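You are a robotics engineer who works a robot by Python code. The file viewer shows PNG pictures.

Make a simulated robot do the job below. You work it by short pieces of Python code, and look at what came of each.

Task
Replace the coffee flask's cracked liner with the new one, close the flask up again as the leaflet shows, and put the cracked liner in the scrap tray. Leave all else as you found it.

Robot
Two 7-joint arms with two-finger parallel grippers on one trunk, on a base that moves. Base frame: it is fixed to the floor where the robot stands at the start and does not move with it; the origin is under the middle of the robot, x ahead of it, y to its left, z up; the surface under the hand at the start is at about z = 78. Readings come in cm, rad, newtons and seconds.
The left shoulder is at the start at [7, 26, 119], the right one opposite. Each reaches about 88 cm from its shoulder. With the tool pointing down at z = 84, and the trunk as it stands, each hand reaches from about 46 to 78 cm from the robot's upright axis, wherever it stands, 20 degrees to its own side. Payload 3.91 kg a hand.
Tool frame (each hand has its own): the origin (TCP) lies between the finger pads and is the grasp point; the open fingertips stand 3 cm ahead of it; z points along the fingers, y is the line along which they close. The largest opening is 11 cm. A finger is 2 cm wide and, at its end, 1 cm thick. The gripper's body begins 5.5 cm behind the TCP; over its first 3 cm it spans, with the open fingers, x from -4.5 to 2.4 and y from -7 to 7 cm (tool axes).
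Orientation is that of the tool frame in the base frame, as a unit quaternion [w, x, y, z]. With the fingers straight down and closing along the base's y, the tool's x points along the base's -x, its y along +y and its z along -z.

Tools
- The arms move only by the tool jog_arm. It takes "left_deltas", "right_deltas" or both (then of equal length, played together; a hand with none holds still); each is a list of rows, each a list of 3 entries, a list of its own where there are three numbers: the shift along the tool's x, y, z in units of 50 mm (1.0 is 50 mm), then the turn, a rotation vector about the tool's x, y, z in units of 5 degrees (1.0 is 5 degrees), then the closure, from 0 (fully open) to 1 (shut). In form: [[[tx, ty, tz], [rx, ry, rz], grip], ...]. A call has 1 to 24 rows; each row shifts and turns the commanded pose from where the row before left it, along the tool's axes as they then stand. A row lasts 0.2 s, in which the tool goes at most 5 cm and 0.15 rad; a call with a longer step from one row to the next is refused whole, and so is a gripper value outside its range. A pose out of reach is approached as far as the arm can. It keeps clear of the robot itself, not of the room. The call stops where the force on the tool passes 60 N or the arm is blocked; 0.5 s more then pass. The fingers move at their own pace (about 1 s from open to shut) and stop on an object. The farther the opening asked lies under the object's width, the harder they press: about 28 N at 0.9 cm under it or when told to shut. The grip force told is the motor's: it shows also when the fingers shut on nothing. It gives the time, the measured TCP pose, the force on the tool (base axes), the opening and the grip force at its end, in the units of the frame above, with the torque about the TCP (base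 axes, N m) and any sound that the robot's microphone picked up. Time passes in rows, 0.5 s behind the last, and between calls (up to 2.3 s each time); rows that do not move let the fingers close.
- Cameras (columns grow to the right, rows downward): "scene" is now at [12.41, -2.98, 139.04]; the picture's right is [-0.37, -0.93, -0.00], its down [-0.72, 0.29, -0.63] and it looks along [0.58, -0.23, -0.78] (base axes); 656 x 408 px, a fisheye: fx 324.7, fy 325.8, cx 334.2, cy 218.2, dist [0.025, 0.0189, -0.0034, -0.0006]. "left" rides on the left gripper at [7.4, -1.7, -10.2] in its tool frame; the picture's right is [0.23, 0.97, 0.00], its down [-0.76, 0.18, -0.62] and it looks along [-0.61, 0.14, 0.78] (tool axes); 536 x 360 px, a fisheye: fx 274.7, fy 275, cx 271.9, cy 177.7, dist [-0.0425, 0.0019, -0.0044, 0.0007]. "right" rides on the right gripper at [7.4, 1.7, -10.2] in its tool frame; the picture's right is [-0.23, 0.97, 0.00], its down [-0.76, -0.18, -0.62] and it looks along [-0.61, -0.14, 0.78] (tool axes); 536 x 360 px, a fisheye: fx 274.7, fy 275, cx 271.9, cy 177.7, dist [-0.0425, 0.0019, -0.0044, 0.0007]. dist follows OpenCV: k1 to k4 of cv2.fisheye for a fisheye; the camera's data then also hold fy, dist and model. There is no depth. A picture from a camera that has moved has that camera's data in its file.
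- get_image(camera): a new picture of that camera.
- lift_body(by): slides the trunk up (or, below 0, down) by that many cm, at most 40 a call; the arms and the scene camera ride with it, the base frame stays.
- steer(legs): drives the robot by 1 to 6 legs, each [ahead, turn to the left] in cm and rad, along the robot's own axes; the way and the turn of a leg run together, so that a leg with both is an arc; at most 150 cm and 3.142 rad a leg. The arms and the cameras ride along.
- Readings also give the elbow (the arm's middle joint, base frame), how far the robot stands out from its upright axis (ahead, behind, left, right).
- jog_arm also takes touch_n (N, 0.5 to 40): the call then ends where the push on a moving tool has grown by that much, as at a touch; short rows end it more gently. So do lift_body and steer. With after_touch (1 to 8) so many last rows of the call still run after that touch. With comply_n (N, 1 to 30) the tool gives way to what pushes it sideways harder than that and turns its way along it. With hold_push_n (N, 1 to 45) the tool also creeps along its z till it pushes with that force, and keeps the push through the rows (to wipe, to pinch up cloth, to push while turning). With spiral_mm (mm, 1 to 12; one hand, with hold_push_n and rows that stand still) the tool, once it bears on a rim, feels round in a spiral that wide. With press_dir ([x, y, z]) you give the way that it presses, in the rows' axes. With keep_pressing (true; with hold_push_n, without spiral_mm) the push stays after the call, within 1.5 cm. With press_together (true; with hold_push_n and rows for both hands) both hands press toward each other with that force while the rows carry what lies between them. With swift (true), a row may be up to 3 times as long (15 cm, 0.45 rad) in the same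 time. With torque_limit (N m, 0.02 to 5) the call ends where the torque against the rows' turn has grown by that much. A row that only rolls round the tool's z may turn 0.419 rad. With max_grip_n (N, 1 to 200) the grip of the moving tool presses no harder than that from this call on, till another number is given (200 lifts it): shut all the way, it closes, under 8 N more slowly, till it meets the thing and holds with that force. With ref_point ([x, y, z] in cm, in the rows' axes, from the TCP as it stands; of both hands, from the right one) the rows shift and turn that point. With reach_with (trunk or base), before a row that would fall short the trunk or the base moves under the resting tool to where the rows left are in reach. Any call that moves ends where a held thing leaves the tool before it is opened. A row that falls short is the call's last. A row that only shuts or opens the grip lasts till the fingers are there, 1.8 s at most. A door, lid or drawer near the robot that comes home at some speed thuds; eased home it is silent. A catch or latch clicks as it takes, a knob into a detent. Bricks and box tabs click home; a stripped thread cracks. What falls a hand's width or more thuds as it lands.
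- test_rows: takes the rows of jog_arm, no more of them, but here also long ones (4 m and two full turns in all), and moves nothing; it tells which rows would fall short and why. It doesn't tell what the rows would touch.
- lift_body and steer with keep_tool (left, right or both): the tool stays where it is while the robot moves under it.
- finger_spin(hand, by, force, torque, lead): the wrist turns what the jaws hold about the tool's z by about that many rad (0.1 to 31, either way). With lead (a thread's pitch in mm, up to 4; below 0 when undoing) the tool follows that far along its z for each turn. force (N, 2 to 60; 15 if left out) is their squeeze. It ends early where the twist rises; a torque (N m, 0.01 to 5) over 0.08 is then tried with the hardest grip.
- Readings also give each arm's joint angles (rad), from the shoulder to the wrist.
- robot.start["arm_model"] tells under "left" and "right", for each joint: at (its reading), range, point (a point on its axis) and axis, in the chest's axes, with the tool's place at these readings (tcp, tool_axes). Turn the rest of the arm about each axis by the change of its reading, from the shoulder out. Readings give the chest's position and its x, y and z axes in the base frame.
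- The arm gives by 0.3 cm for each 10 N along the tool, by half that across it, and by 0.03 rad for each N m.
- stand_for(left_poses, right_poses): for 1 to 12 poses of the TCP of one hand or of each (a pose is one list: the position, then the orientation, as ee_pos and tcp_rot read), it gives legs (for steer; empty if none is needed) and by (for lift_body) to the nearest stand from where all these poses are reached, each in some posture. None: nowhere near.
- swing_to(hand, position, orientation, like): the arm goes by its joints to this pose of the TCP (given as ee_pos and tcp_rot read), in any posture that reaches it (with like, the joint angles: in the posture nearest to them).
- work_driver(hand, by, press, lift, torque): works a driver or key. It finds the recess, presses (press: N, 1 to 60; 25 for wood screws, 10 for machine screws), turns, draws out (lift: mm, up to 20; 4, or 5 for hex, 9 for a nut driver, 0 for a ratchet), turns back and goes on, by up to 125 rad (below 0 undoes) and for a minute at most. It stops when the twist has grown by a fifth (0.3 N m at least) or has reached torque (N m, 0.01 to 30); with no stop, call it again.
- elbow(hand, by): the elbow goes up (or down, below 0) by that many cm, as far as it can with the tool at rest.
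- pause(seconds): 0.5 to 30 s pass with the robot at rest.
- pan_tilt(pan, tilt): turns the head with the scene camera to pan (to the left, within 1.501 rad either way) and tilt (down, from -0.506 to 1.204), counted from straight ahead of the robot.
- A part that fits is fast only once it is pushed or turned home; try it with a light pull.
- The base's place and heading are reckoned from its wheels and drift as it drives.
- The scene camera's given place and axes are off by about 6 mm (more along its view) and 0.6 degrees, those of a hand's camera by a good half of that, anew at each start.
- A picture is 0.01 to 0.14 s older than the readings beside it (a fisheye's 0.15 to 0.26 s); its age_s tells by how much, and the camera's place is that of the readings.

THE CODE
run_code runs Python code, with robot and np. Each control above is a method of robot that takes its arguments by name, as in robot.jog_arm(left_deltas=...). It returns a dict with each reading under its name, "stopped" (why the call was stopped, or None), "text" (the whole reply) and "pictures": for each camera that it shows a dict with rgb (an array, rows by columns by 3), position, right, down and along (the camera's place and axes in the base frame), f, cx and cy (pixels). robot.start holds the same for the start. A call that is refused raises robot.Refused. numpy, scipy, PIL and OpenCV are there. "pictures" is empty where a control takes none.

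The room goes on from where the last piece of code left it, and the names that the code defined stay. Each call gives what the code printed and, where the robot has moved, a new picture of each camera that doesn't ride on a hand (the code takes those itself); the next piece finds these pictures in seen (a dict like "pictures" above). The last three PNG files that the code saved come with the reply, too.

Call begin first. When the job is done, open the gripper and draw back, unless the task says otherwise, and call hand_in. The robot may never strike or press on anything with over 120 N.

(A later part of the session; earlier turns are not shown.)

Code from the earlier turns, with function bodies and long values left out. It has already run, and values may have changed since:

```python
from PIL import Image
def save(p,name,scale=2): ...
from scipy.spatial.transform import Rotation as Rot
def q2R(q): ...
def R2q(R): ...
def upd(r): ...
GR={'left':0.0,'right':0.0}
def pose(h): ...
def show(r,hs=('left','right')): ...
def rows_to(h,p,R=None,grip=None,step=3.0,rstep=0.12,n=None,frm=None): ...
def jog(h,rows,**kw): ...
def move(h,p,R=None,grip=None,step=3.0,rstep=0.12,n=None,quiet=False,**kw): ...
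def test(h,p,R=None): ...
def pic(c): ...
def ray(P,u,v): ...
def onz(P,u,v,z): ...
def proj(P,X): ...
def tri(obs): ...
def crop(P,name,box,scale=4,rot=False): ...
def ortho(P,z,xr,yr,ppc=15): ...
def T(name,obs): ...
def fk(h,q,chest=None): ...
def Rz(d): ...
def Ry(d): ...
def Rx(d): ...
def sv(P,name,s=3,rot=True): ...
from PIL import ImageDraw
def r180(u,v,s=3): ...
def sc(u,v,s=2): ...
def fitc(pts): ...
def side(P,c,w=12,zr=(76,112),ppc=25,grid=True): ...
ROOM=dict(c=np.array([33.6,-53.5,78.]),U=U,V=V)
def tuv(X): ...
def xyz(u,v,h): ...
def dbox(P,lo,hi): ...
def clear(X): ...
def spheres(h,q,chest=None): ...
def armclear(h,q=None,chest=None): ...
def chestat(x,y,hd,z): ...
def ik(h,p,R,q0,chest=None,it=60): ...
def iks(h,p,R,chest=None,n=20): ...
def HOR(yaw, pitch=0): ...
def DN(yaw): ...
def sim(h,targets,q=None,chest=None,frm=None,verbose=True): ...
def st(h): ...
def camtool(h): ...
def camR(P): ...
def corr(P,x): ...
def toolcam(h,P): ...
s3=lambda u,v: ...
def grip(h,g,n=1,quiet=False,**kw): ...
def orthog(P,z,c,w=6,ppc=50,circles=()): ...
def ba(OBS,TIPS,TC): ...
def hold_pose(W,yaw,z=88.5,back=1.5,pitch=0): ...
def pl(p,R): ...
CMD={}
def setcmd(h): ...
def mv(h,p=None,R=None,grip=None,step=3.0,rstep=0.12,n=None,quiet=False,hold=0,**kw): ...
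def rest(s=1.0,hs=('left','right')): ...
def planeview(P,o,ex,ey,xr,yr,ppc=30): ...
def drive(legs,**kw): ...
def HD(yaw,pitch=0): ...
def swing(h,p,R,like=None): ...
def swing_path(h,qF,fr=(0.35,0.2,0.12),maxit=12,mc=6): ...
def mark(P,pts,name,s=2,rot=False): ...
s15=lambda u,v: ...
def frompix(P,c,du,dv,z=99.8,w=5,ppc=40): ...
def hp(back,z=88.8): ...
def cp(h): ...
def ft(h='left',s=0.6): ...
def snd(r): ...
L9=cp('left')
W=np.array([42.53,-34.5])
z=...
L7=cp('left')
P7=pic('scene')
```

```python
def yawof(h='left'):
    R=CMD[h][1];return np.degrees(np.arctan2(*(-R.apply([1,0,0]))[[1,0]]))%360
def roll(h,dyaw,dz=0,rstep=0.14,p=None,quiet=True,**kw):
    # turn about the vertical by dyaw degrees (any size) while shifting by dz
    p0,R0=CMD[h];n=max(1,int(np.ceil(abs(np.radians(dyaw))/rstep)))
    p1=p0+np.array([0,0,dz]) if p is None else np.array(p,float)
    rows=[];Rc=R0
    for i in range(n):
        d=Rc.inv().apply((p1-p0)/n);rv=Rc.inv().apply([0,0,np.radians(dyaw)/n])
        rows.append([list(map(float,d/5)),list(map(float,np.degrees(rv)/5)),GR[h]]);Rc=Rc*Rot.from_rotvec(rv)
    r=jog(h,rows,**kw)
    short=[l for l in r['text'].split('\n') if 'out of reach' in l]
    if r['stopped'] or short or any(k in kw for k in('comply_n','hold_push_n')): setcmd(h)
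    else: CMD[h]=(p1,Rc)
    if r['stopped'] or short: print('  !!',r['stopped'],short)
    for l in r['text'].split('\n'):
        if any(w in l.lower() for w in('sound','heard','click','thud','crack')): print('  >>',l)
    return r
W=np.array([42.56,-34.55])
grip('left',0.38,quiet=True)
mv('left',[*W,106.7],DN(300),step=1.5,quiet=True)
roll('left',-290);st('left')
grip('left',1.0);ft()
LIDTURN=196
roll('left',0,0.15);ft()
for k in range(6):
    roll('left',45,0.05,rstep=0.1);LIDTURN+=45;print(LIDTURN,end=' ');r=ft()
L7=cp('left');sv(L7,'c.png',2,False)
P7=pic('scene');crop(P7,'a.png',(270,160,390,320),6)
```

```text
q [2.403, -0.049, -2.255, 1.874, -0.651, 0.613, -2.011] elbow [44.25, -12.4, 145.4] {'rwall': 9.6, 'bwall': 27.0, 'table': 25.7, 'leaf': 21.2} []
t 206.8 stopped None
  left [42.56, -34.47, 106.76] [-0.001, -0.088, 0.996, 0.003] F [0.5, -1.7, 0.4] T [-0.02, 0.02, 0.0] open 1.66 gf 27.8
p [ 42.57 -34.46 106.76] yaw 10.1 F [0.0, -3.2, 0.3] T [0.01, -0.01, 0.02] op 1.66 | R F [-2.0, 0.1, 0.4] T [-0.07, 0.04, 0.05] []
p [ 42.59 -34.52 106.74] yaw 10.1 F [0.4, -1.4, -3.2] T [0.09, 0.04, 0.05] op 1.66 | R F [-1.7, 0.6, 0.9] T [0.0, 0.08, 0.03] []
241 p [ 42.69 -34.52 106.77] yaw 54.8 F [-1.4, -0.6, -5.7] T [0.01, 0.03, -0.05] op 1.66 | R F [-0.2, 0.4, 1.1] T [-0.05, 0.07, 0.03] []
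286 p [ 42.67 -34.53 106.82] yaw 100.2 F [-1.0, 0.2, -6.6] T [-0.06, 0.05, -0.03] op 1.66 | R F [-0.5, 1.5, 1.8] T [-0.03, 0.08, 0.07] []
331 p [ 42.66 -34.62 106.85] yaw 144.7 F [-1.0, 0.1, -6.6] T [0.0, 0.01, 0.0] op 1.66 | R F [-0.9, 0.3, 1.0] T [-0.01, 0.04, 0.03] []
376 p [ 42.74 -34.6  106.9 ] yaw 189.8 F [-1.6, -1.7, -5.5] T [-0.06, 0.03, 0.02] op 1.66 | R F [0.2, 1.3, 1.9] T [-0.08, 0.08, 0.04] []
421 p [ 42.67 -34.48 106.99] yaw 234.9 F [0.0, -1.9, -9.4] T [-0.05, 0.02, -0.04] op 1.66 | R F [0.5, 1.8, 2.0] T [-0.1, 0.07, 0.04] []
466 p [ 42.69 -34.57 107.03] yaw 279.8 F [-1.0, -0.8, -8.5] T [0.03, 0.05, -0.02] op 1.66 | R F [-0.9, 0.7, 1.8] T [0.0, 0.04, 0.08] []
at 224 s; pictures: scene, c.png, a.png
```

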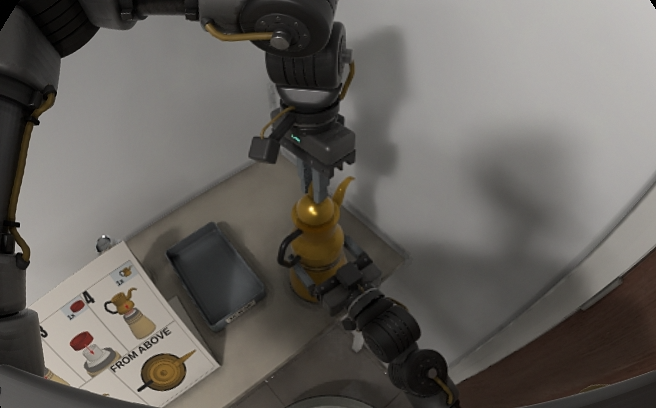

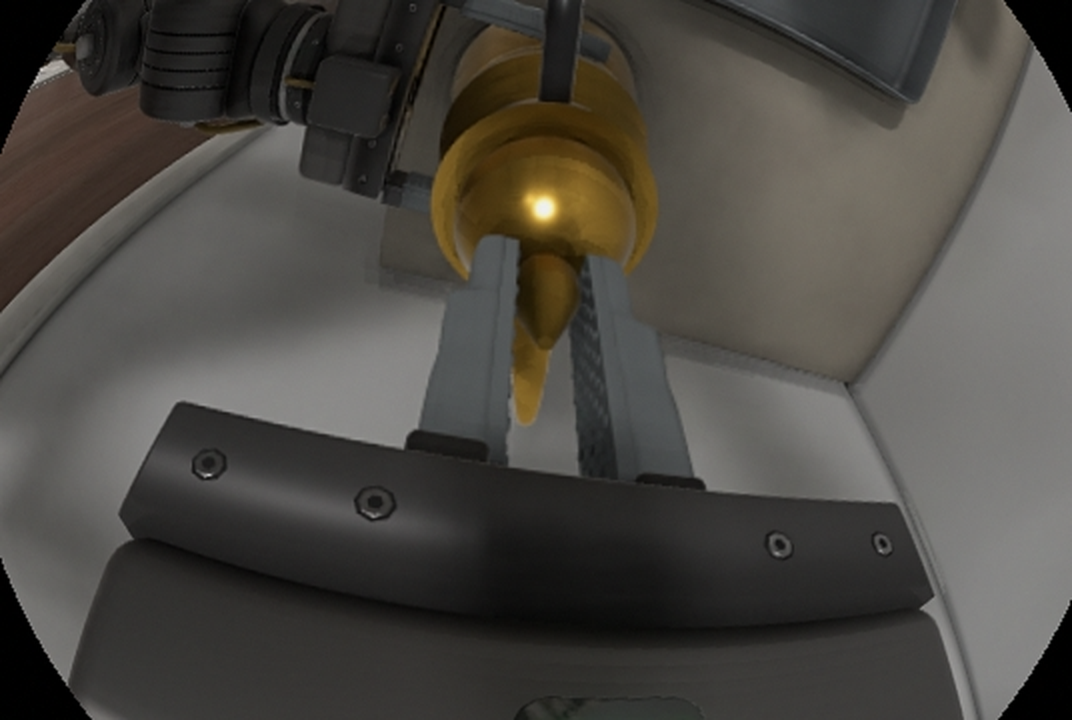

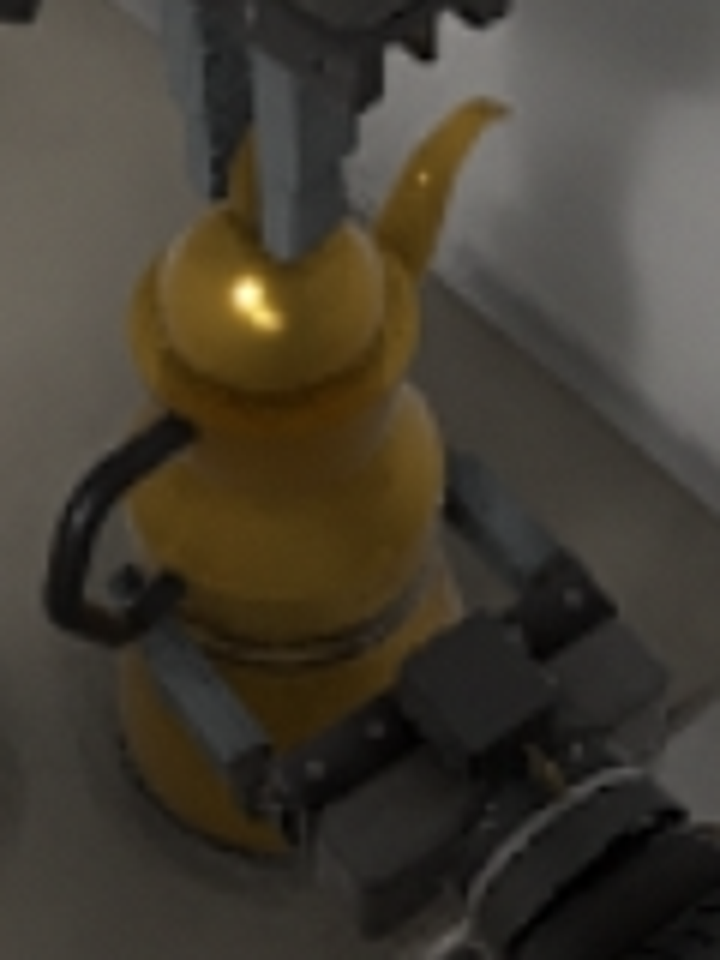

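```python
W=np.array([42.62,-34.57])
mv('left',[*W,107.05],n=2,quiet=True)
grip('left',0.7,quiet=True)
roll('left',-280,rstep=0.14);st('left')
grip('left',1.0);ft()
roll('left',0,0.2);ft()
for k in range(9):
    roll('left',30,0.03,rstep=0.1);LIDTURN+=30;print(LIDTURN,end=' ');r=ft()
    if r['left_contact_force'][2]>-2.0 and k>0:break
L7=cp('left');sv(L7,'c.png',2,False)
P7=pic('scene');crop(P7,'a.png',(270,160,390,320),6)
```

```text
q [2.405, -0.04, -2.234, 1.868, -0.681, 0.623, -2.203] elbow [44.48, -12.07, 145.31] {'rwall': 9.5, 'bwall': 26.9, 'table': 26.3, 'leaf': 21.2} []
t 233.9 stopped None
  left [42.85, -34.5, 107.14] [-0.002, 0.001, 1.0, 0.002] F [1.2, -2.1, -0.7] T [-0.01, 0.02, -0.02] open 1.64 gf 28.1
p [ 42.85 -34.49 107.14] yaw 359.9 F [0.5, -3.0, 0.2] T [-0.02, -0.02, -0.04] op 1.64 | R F [-1.4, 0.3, -0.4] T [-0.03, 0.05, 0.07] []
p [ 42.87 -34.52 107.14] yaw 359.9 F [-0.6, -0.3, -6.1] T [-0.01, 0.01, 0.02] op 1.64 | R F [-0.8, 0.2, -0.6] T [-0.05, 0.01, 0.05] []
496 p [ 42.89 -34.45 107.18] yaw 30.0 F [2.0, -0.8, -8.6] T [-0.05, 0.02, -0.03] op 1.64 | R F [-0.3, 1.3, 1.0] T [0.03, -0.02, 0.04] []
526 p [ 42.85 -34.48 107.26] yaw 60.0 F [-1.0, 1.2, -7.9] T [0.06, 0.01, -0.03] op 1.64 | R F [-0.3, -1.3, 2.4] T [0.04, 0.06, -0.04] []
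556 p [ 42.84 -34.47 107.31] yaw 89.8 F [-1.1, 1.0, -8.2] T [0.02, 0.01, 0.02] op 1.64 | R F [1.2, -0.9, 2.5] T [0.09, 0.15, -0.04] []
586 p [ 42.7  -34.56 107.4 ] yaw 120.0 F [-1.6, 2.0, -7.9] T [-0.01, 0.02, -0.02] op 1.64 | R F [2.7, -1.9, 3.3] T [0.19, 0.12, -0.02] []
616 p [ 42.67 -34.55 107.44] yaw 150.0 F [-1.8, 1.6, -8.6] T [0.03, 0.01, 0.03] op 1.64 | R F [2.2, -0.8, 2.5] T [0.06, 0.09, 0.01] []
646 p [ 42.84 -34.38 107.55] yaw 179.9 F [-1.2, -0.8, -11.1] T [-0.08, -0.02, -0.03] op 1.64 | R F [2.1, 0.0, 3.3] T [-0.09, 0.13, 0.03] []
676 p [ 42.72 -34.5  107.48] yaw 209.8 F [-1.1, -0.7, -12.1] T [-0.08, 0.07, 0.0] op 1.64 | R F [0.7, 0.8, 4.1] T [-0.02, 0.12, 0.01] []
706 p [ 42.73 -34.5  107.51] yaw 240.0 F [-1.3, -0.6, -11.8] T [0.01, 0.02, -0.01] op 1.64 | R F [1.4, 1.0, 3.1] T [-0.13, 0.02, 0.05] []
736 p [ 42.7  -34.54 107.88] yaw 270.0 F [0.0, -0.7, -1.7] T [0.0, -0.03, -0.01] op 1.64 | R F [-1.1, -1.4, 1.2] T [-0.24, 0.09, -0.02] []
at 255 s; pictures: scene, c.png, a.png
```

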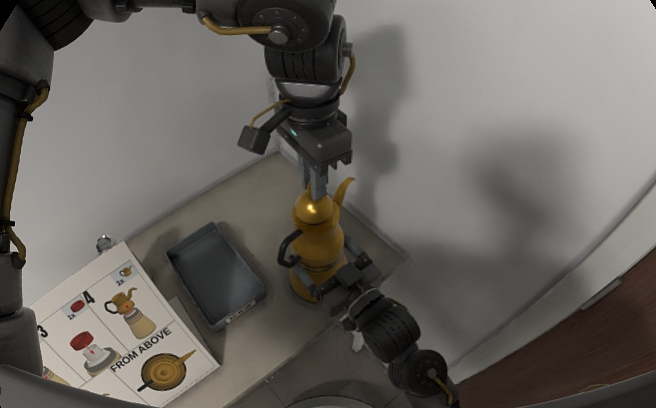

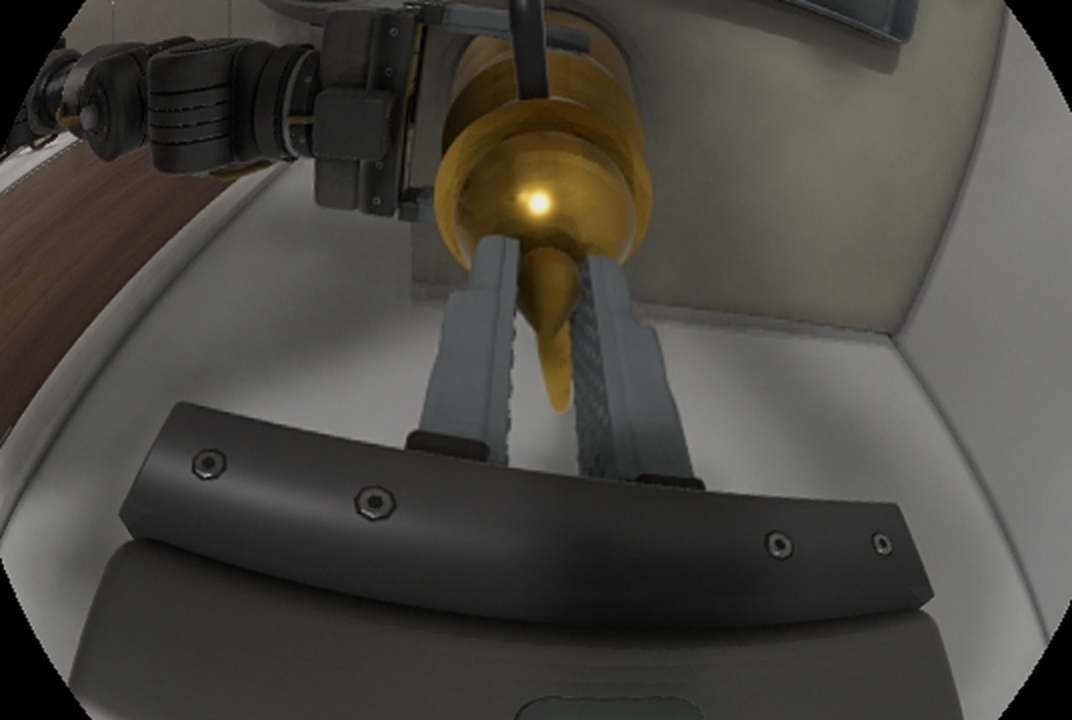

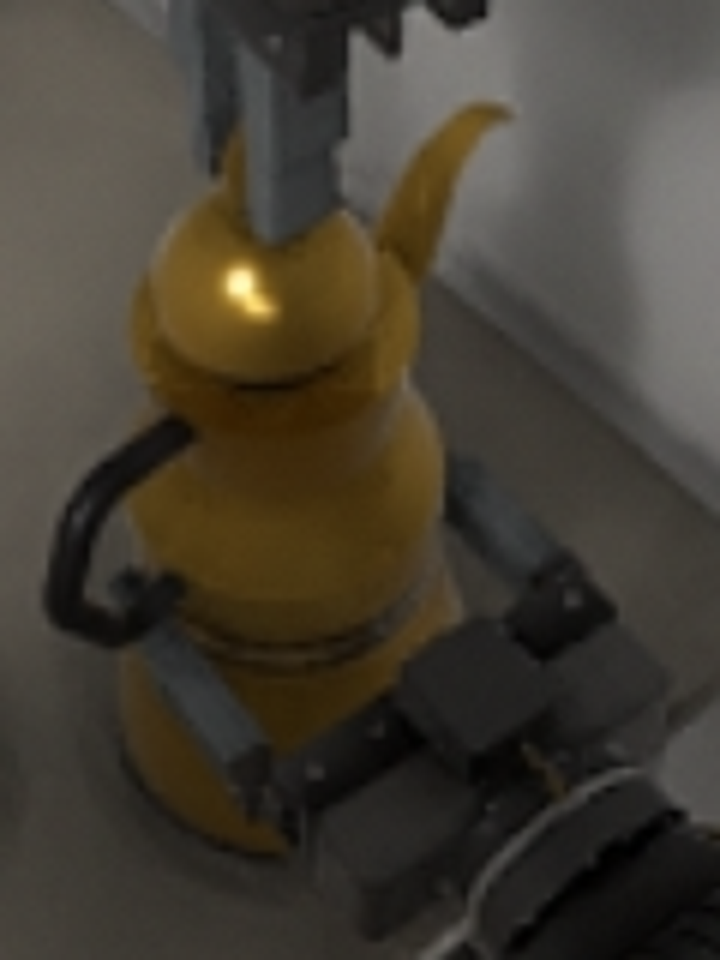

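```python
setcmd('left');LIDFREE=pose('left');print(LIDFREE[0])
W=np.array([42.7,-34.54])
mv('left',[*W,111],DN(270),step=0.4,touch_n=4);
mv('left',[*W,115],step=1.0);ft()
L10=cp('left');sv(L10,'c.png',2,False)
P8=pic('scene');crop(P8,'a.png',(260,100,390,300),5)
sim('left',[([50,-33,115],DN(270)),([62,-29,115],DN(270)),([62,-29,90],DN(270))])
```

```text
[ 42.7  -34.54 107.88]
t 257.1 stopped None
  left [42.71, -34.59, 111.13] [-0.002, 0.707, 0.707, 0.0] F [0.9, 0.0, 0.7] T [0.01, 0.03, -0.05] open 1.64 gf 27.7
t 258.3 stopped None
  left [42.85, -34.67, 115.04] [-0.002, 0.707, 0.707, 0.0] F [0.5, 0.5, -0.2] T [0.01, -0.01, 0.01] open 1.64 gf 28.2
p [ 42.84 -34.69 115.05] yaw 270.0 F [0.3, 0.3, -0.5] T [-0.02, 0.01, -0.01] op 1.64 | R F [-2.0, -0.5, -1.1] T [-0.19, 0.0, -0.26] []
[ 50. -33. 115.] True [ 2.33  0.13 -2.01  1.63 -1.2   0.73  2.08] {'rwall': 11.2, 'bwall': 21.4, 'table': 33.6, 'leaf': 20.4} elbow [ 49.11  -7.73 143.93]
[ 62. -29. 115.] True [ 2.31  0.2  -2.26  1.39 -1.21  0.8   1.69] {'rwall': 12.3, 'bwall': 10.5, 'table': 33.6, 'leaf': 19.8} elbow [ 51.21  -5.75 142.82]
[ 62. -29.  90.] True [ 1.87  0.26 -2.28  1.52 -0.96  0.32  1.87] {'rwall': 14.4, 'bwall': 10.5, 'table': 9.0, 'leaf': 13.0} elbow [ 58.31  -8.01 128.  ]
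at 259 s; pictures: scene, c.png, a.png
```

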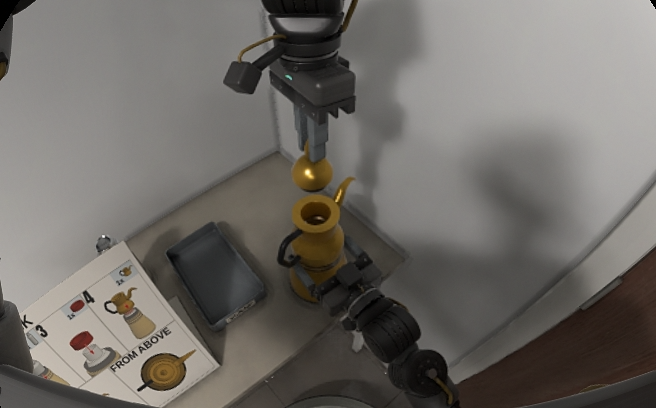

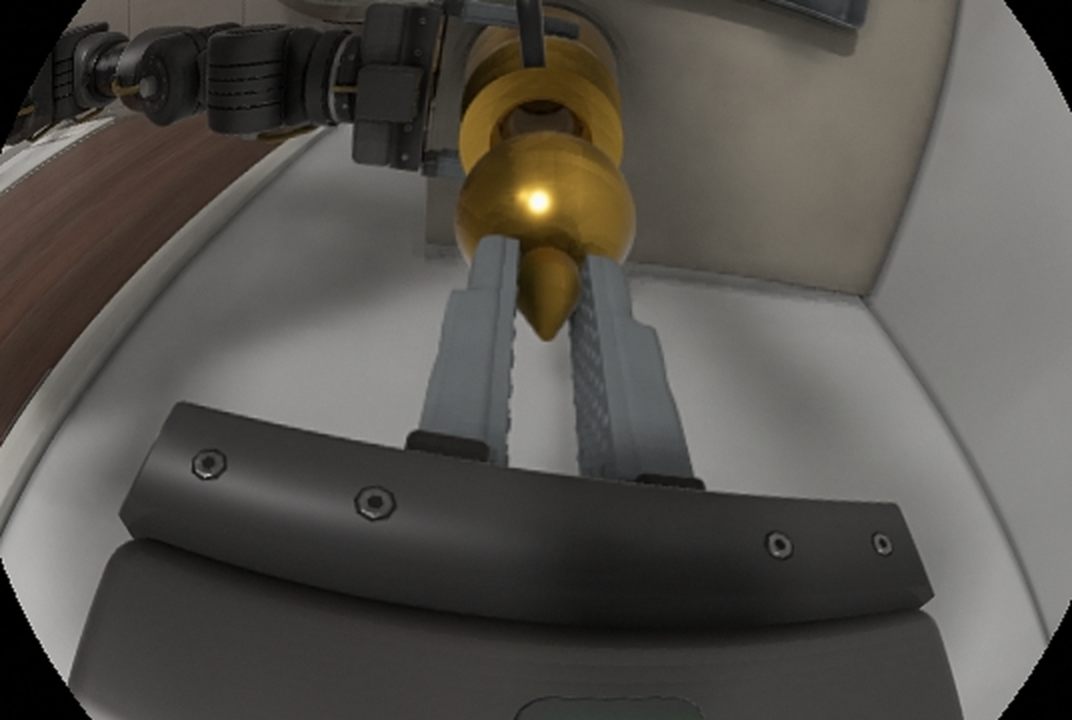

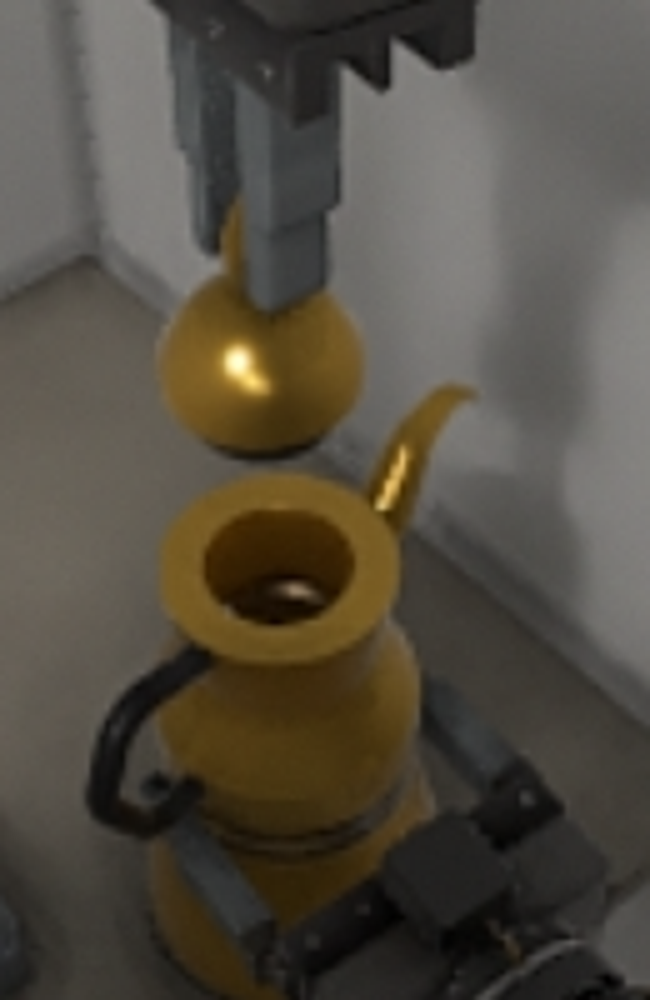

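```python
fr=onz(L10,*sc(427,257),78);br=onz(L10,*sc(864,297),78);print(fr,br,np.degrees(np.arctan2(*(br-fr)[[1,0]])))
TH=np.radians(5.9);ROOM.update(c=np.array([34.8,-52.3,78]),U=np.array([np.cos(TH),np.sin(TH),0]),V=np.array([-np.sin(TH),np.cos(TH),0]))
def tmap(P,h=0,ur=(-5,55),vr=(-5,60),ppc=12,pts=()):
    im=Image.fromarray(planeview(P,xyz(0,0,h),-ROOM['V'],-ROOM['U'],(-vr[1],-vr[0]),(-ur[1],-ur[0]),ppc));dr=ImageDraw.Draw(im)
    for u,v,r in pts: dr.ellipse([(vr[1]-v-r)*ppc,(ur[1]-u-r)*ppc,(vr[1]-v+r)*ppc,(ur[1]-u+r)*ppc],outline=(0,255,0))
    return np.array(im)
print(tuv([*W,78]))
pts=[(0,0,.3),(40,21,3),(27,12.5,4.8),(6.5,34,2.5)]
Image.fromarray(np.hstack([tmap(L10,pts=pts),tmap(P8,pts=pts)])).save('a.png')
LIDP=xyz(40,21,0)[:2];print(LIDP)
sim('left',[([*LIDP,113],DN(276)),([*LIDP,86],DN(276))]);test('left',[*LIDP,113],DN(276))
```

```text
[ 35.29 -54.22  78.  ] [ 83.49 -46.89  78.  ] 8.644666362442061
[[ 9.68 16.85  0.  ]]
[ 72.43 -27.3 ]
[ 72.43 -27.3  113.  ] True [ 2.18  0.11 -2.55  0.97 -1.18  0.99  1.46] {'rwall': 11.3, 'bwall': 0.0, 'table': 32.0, 'leaf': 18.8} elbow [ 52.56  -9.72 138.49]
[ 72.43 -27.3   86.  ] True [ 1.73  0.23 -2.39  1.06 -0.92  0.5   1.65] {'rwall': 15.0, 'bwall': 0.0, 'table': 5.0, 'leaf': 9.3} elbow [ 58.8   -9.17 122.67]
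every row is in reach
at 259 s; pictures: scene, a.png
```

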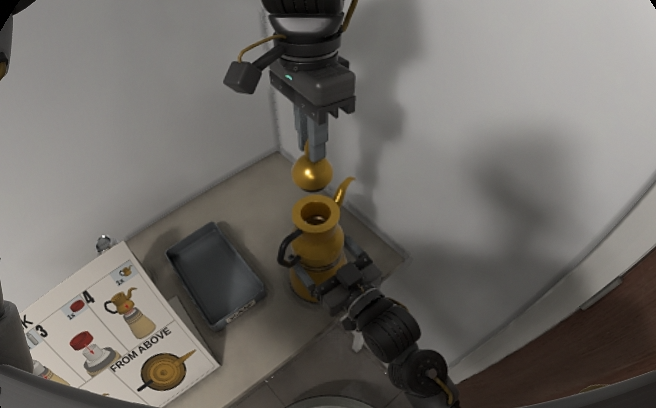

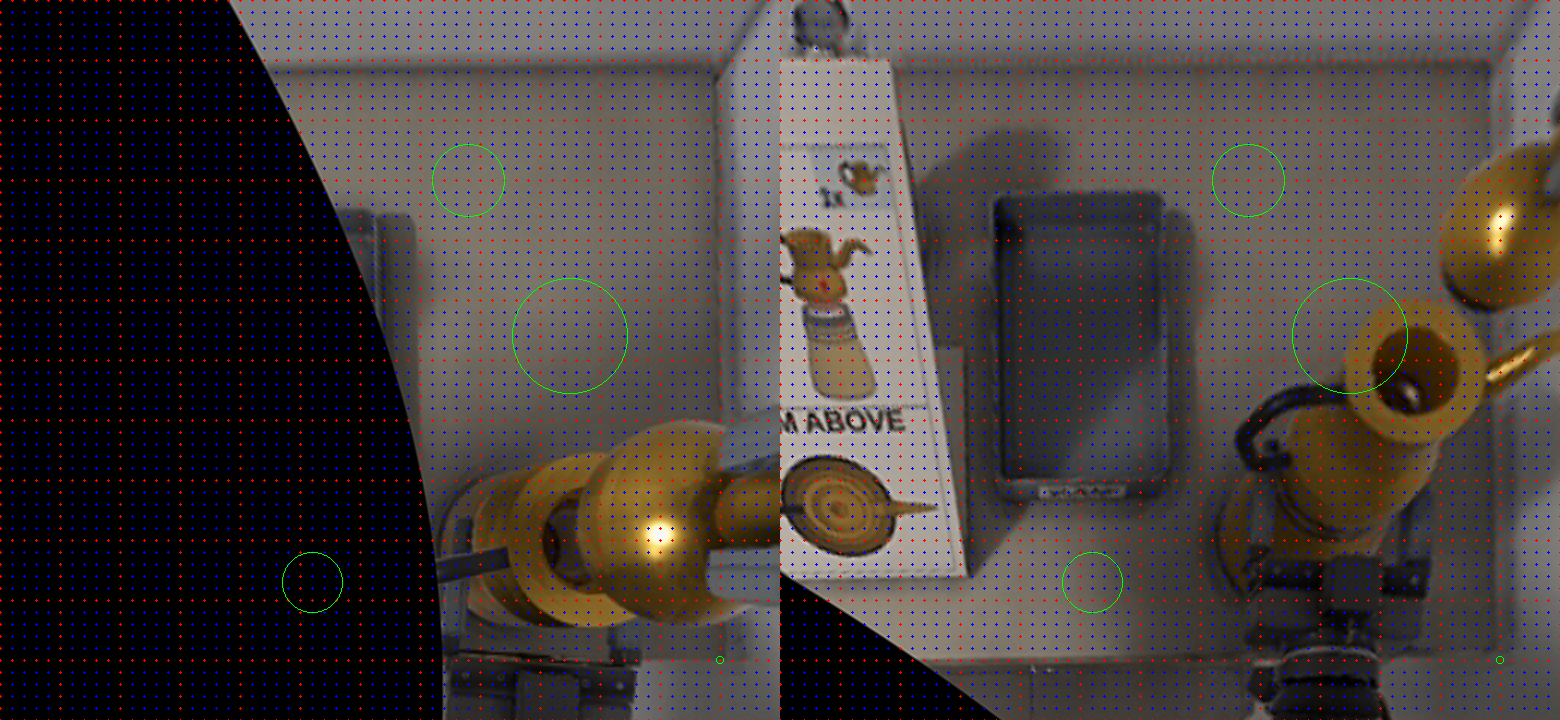

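```python
LIDP=xyz(38.5,21,0)[:2]
mv('left',[52,-31,115],DN(276),step=2.0,quiet=True)
mv('left',[*LIDP,106],step=2.0);st('left')
mv('left',[*LIDP,92],step=2.0,touch_n=4);st('left')
P9=pic('scene');crop(P9,'a.png',(200,100,340,260),6)
mv('left',[*LIDP,84.5],step=0.25,touch_n=2.5);ft()
P9=pic('scene');crop(P9,'b.png',(200,100,340,260),6)
```

```text
t 263.1 stopped None
  left [71.02, -27.44, 105.97] [-0.001, 0.672, 0.741, 0.001] F [0.3, -0.1, 0.0] T [0.0, -0.04, -0.02] open 1.64 gf 28.3
  q [2.086, 0.223, -2.354, 1.143, -1.18, 0.723, 1.571] elbow [55.87, -7.36, 135.42] {'rwall': 14.9, 'bwall': 1.5, 'table': 25.0, 'leaf': 17.0} []
t 269.2 stopped None
  left [71.07, -27.38, 91.99] [-0.001, 0.671, 0.741, 0.001] F [1.0, -0.2, -0.4] T [0.03, -0.03, 0.01] open 1.64 gf 27.8
  q [1.812, 0.286, -2.22, 1.148, -1.124, 0.442, 1.597] elbow [59.05, -7.47, 125.62] {'rwall': 15.0, 'bwall': 1.3, 'table': 11.1, 'leaf': 11.7} []
t 274.4 stopped stopped in row 24 (left hand): the force on the tool changed by as much as was asked; the commanded pose now lies on the row's line, as far along as the tool got
  left [70.91, -27.43, 86.7] [-0.001, 0.671, 0.741, 0.001] F [-0.4, -0.6, 0.7] T [0.01, 0.03, 0.02] open 1.64 gf 27.8
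p [ 70.91 -27.43  86.7 ] yaw 275.7 F [-0.3, -0.6, 0.2] T [0.0, 0.04, 0.01] op 1.64 | R F [0.1, -1.0, -0.9] T [-0.08, -0.12, -0.02] []
at 275 s; pictures: scene, a.png, b.png
```

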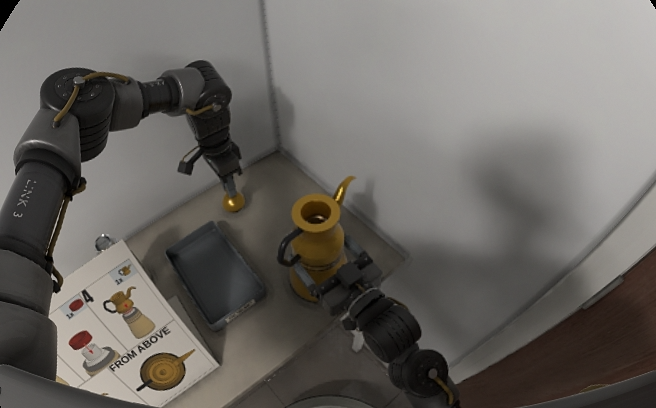

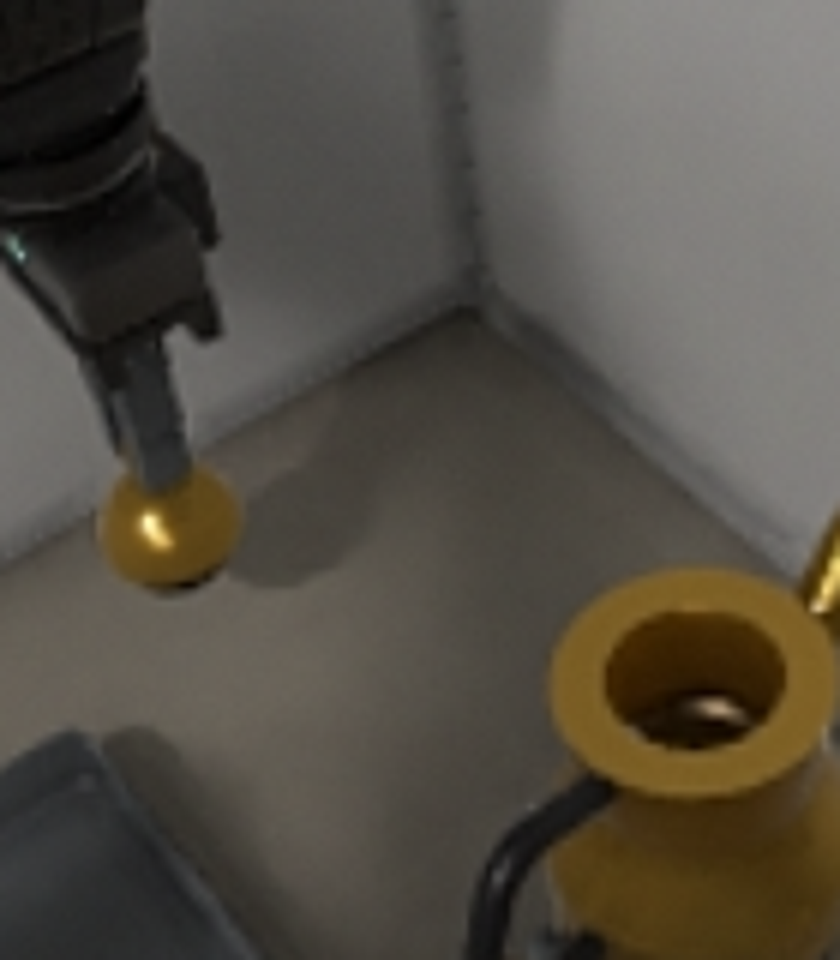

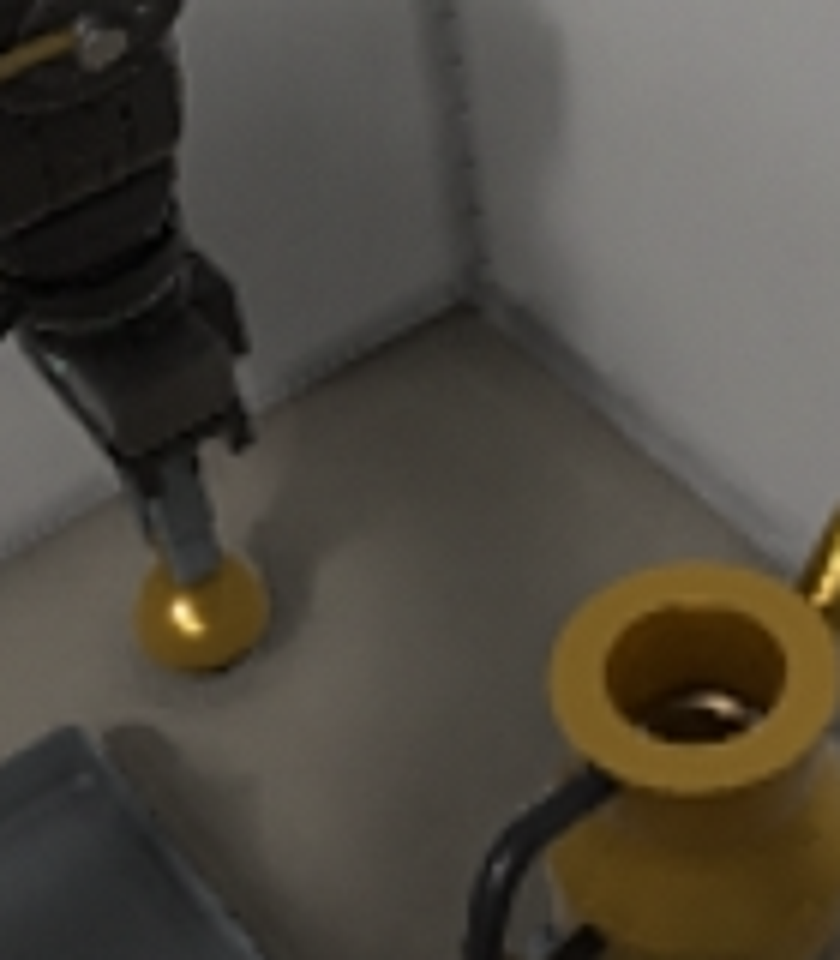

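```python
LIDPOSE=pose('left')
La=cp('left')
grip('left',0.65)
Lb=cp('left')
mv('left',LIDPOSE[0]+[0,0,7],step=1.0,quiet=True)
Lc=cp('left')
Image.fromarray(np.hstack([P['rgb'][:240,130:400] for P in (La,Lb,Lc)])).resize((1620,480),Image.LANCZOS).save('a.png')
mv('left',[62,-29,108],step=2.5,quiet=True)
mv('left',[*W,108.5],DN(286),grip=0,step=2.5,hold=2);st('left')
L11=cp('left');sv(L11,'c.png',2,False)
Image.fromarray(orthog(L11,99.75,W,10,45,(3.9,2.35))).save('b.png')
```

```text
t 275.8 stopped None
  left [70.91, -27.43, 86.69] [-0.001, 0.671, 0.741, 0.001] F [-0.2, -0.4, 0.1] T [-0.02, -0.01, -0.01] open 3.83 gf 0.1
t 282.0 stopped None
  left [42.89, -34.73, 108.38] [-0.001, 0.599, 0.801, 0.0] F [0.0, 0.1, -1.3] T [0.01, 0.01, -0.03] open 10.94 gf 0.1
  q [2.166, 0.079, -1.822, 1.796, -1.234, 0.536, 2.63] elbow [50.68, -11.94, 139.24] {'rwall': 10.8, 'bwall': 20.5, 'table': 27.6, 'leaf': 19.3} []
at 282 s; pictures: scene, a.png, c.png, b.png
```

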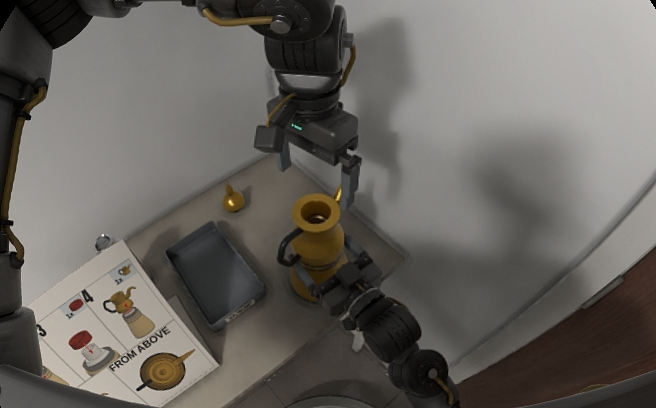

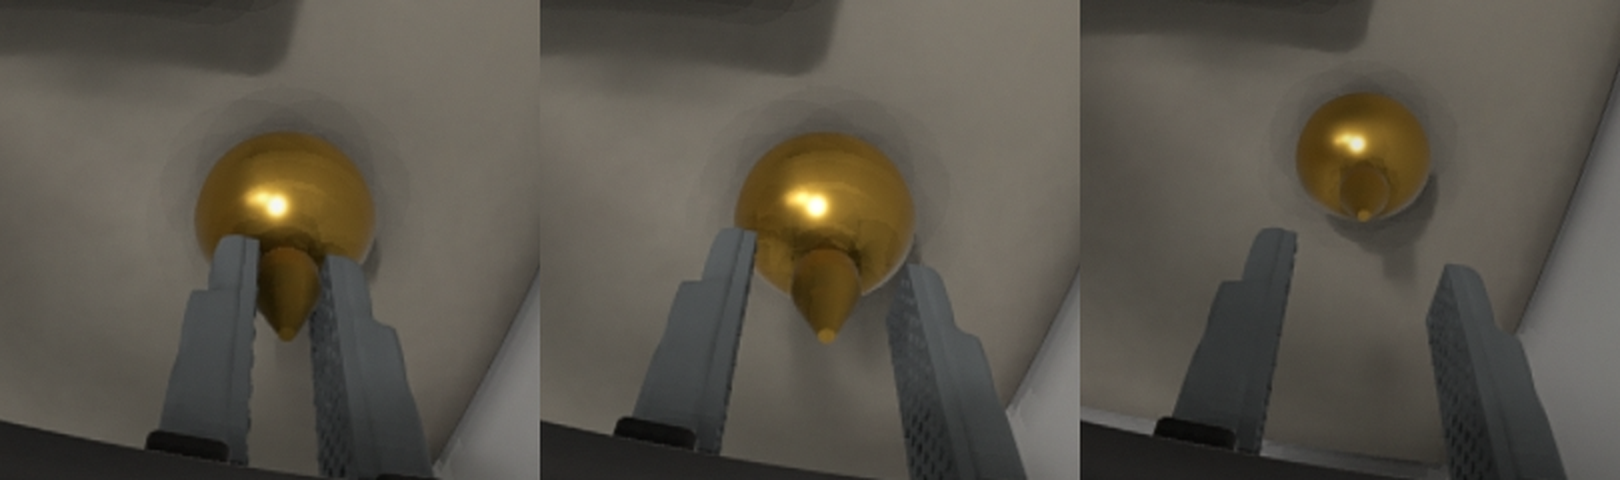

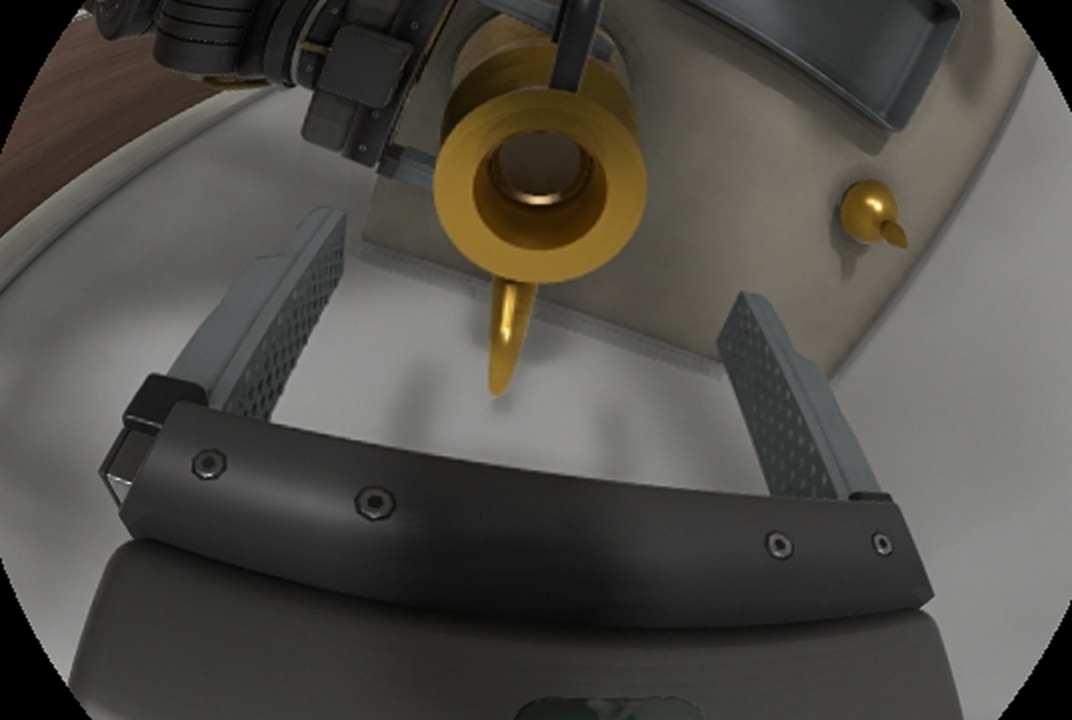

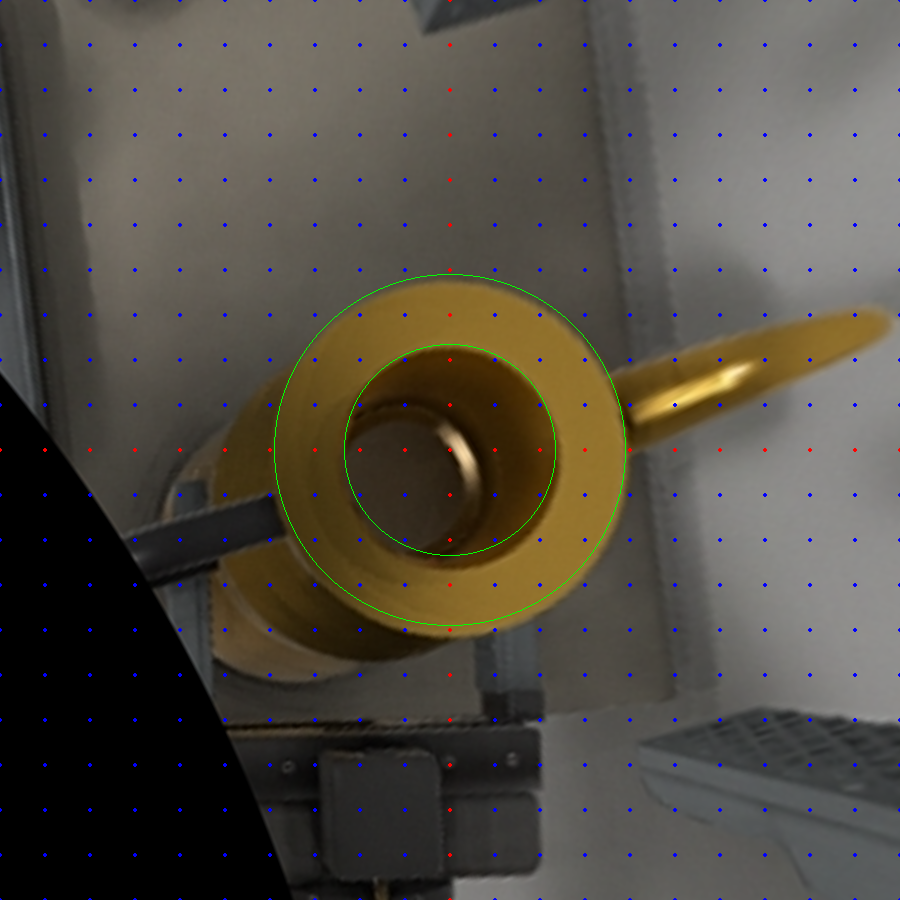

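```python
W=np.array([42.52,-34.57])
setcmd('left')
roll('left',108-yawof(),p=[*W,106]);st('left');ft()
setcmd('left');mv('left',[*W,98.6],DN(108),step=0.7,touch_n=4,hold=2)
L12=cp('left');sv(L12,'c.png',2,False)
Image.fromarray(orthog(L12,99.75,W,6,50,(3.95,2.4))).save('b.png')
```

```text
q [2.349, -0.017, -2.166, 1.874, -0.773, 0.579, -0.335] elbow [45.66, -12.14, 143.78] {'rwall': 7.4, 'bwall': 25.5, 'table': 25.2, 'leaf': 21.1} []
p [ 42.51 -34.61 106.18] yaw 107.8 F [0.6, 0.4, 0.0] T [-0.02, -0.01, 0.0] op 10.94 | R F [-0.2, 0.2, 0.7] T [0.09, -0.17, -0.1] []
t 291.1 stopped None
  left [42.42, -34.44, 98.55] [0.0, 0.808, -0.589, 0.001] F [0.9, 0.2, -0.1] T [0.02, 0.02, 0.0] open 10.94 gf 0.2
at 291 s; pictures: scene, c.png, b.png
```

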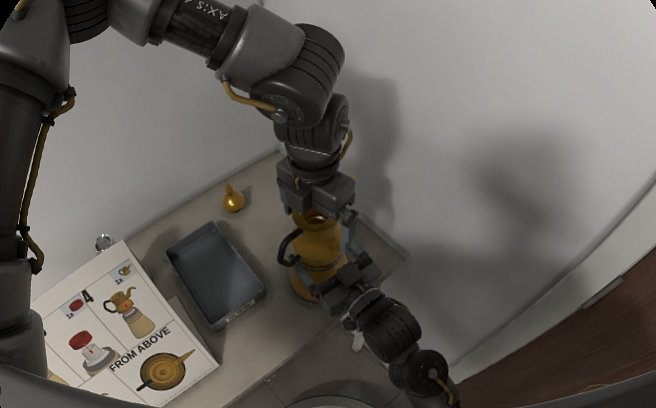

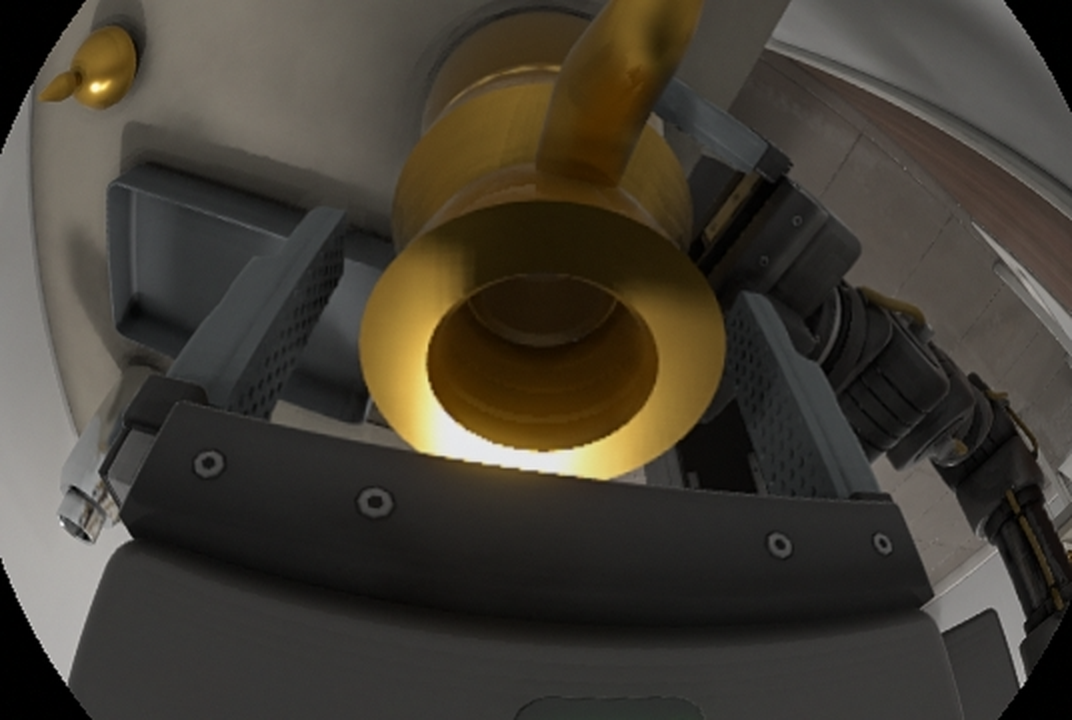

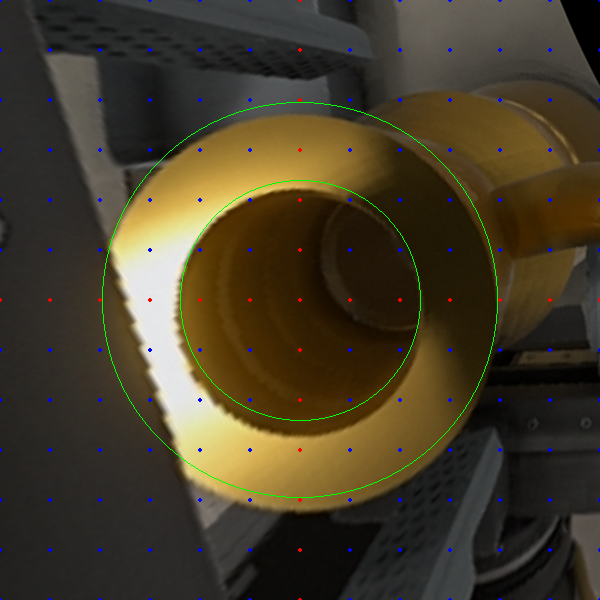

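```python
W=np.array([42.42,-34.56])
setcmd('left');mv('left',[*W,98.3],DN(108),n=2,hold=1,quiet=True)
grip('left',1.0,max_grip_n=6);ft()
grip('left',1.0,max_grip_n=200);ft()
Rr0=cp('right')
for k in range(6):
    roll('left',3,0,rstep=0.02);r=ft()
    if abs(r['left_torque'][2])>1.5:break
Rr1=cp('right');L13=cp('left')
Image.fromarray(np.hstack([np.rot90(P['rgb'],2)[80:260,100:440] for P in (Rr0,Rr1)])).resize((1360,360),Image.LANCZOS).save('a.png');sv(L13,'c.png',2,False)
```

```text
t 294.6 stopped None
  left [42.47, -34.6, 98.31] [0.003, 0.811, -0.585, -0.002] F [1.3, 0.2, 1.1] T [-0.03, 0.04, 0.1] open 7.78 gf 5.8
p [ 42.47 -34.61  98.31] yaw 108.4 F [1.4, 0.4, 0.1] T [-0.01, -0.03, 0.02] op 7.78 | R F [-2.9, -1.1, 1.2] T [-0.1, 0.12, 0.04] []
t 295.9 stopped None
  left [42.48, -34.61, 98.31] [0.003, 0.811, -0.585, -0.002] F [2.0, 0.8, 1.1] T [-0.03, 0.05, -0.06] open 7.72 gf 26.4
p [ 42.48 -34.61  98.31] yaw 108.4 F [1.3, 1.0, 0.2] T [0.04, 0.03, -0.06] op 7.72 | R F [-1.9, 0.0, 1.0] T [0.16, -0.01, 0.1] []
p [ 42.48 -34.6   98.31] yaw 110.4 F [0.7, -0.1, -0.8] T [0.09, -0.15, -0.51] op 7.72 | R F [-1.1, -0.9, 0.6] T [-0.05, 0.21, 0.16] []
p [ 42.49 -34.6   98.31] yaw 113.1 F [1.4, 1.7, 0.9] T [-0.08, 0.12, -0.57] op 7.72 | R F [-3.5, -1.6, 0.4] T [0.28, -0.18, 0.77] []
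p [ 42.58 -34.58  98.36] yaw 116.5 F [2.9, -0.9, 0.5] T [0.04, -0.04, -0.49] op 7.71 | R F [-2.6, -0.2, 1.0] T [0.09, 0.13, 0.39] []
p [ 42.58 -34.59  98.36] yaw 119.7 F [3.8, -0.6, 0.3] T [0.0, -0.02, -0.36] op 7.68 | R F [-3.5, -0.8, 1.5] T [-0.03, 0.01, 0.37] []
p [ 42.57 -34.57  98.37] yaw 122.9 F [4.2, 1.2, -0.3] T [-0.05, 0.01, -0.39] op 7.66 | R F [-3.4, -1.3, 1.2] T [0.05, -0.05, 0.42] []
p [ 42.48 -34.56  98.33] yaw 125.0 F [2.8, 2.6, 0.6] T [0.05, 0.07, -0.61] op 7.57 | R F [-3.4, -1.2, -0.1] T [-0.09, -0.06, 0.35] []
at 305 s; pictures: scene, a.png, c.png
```

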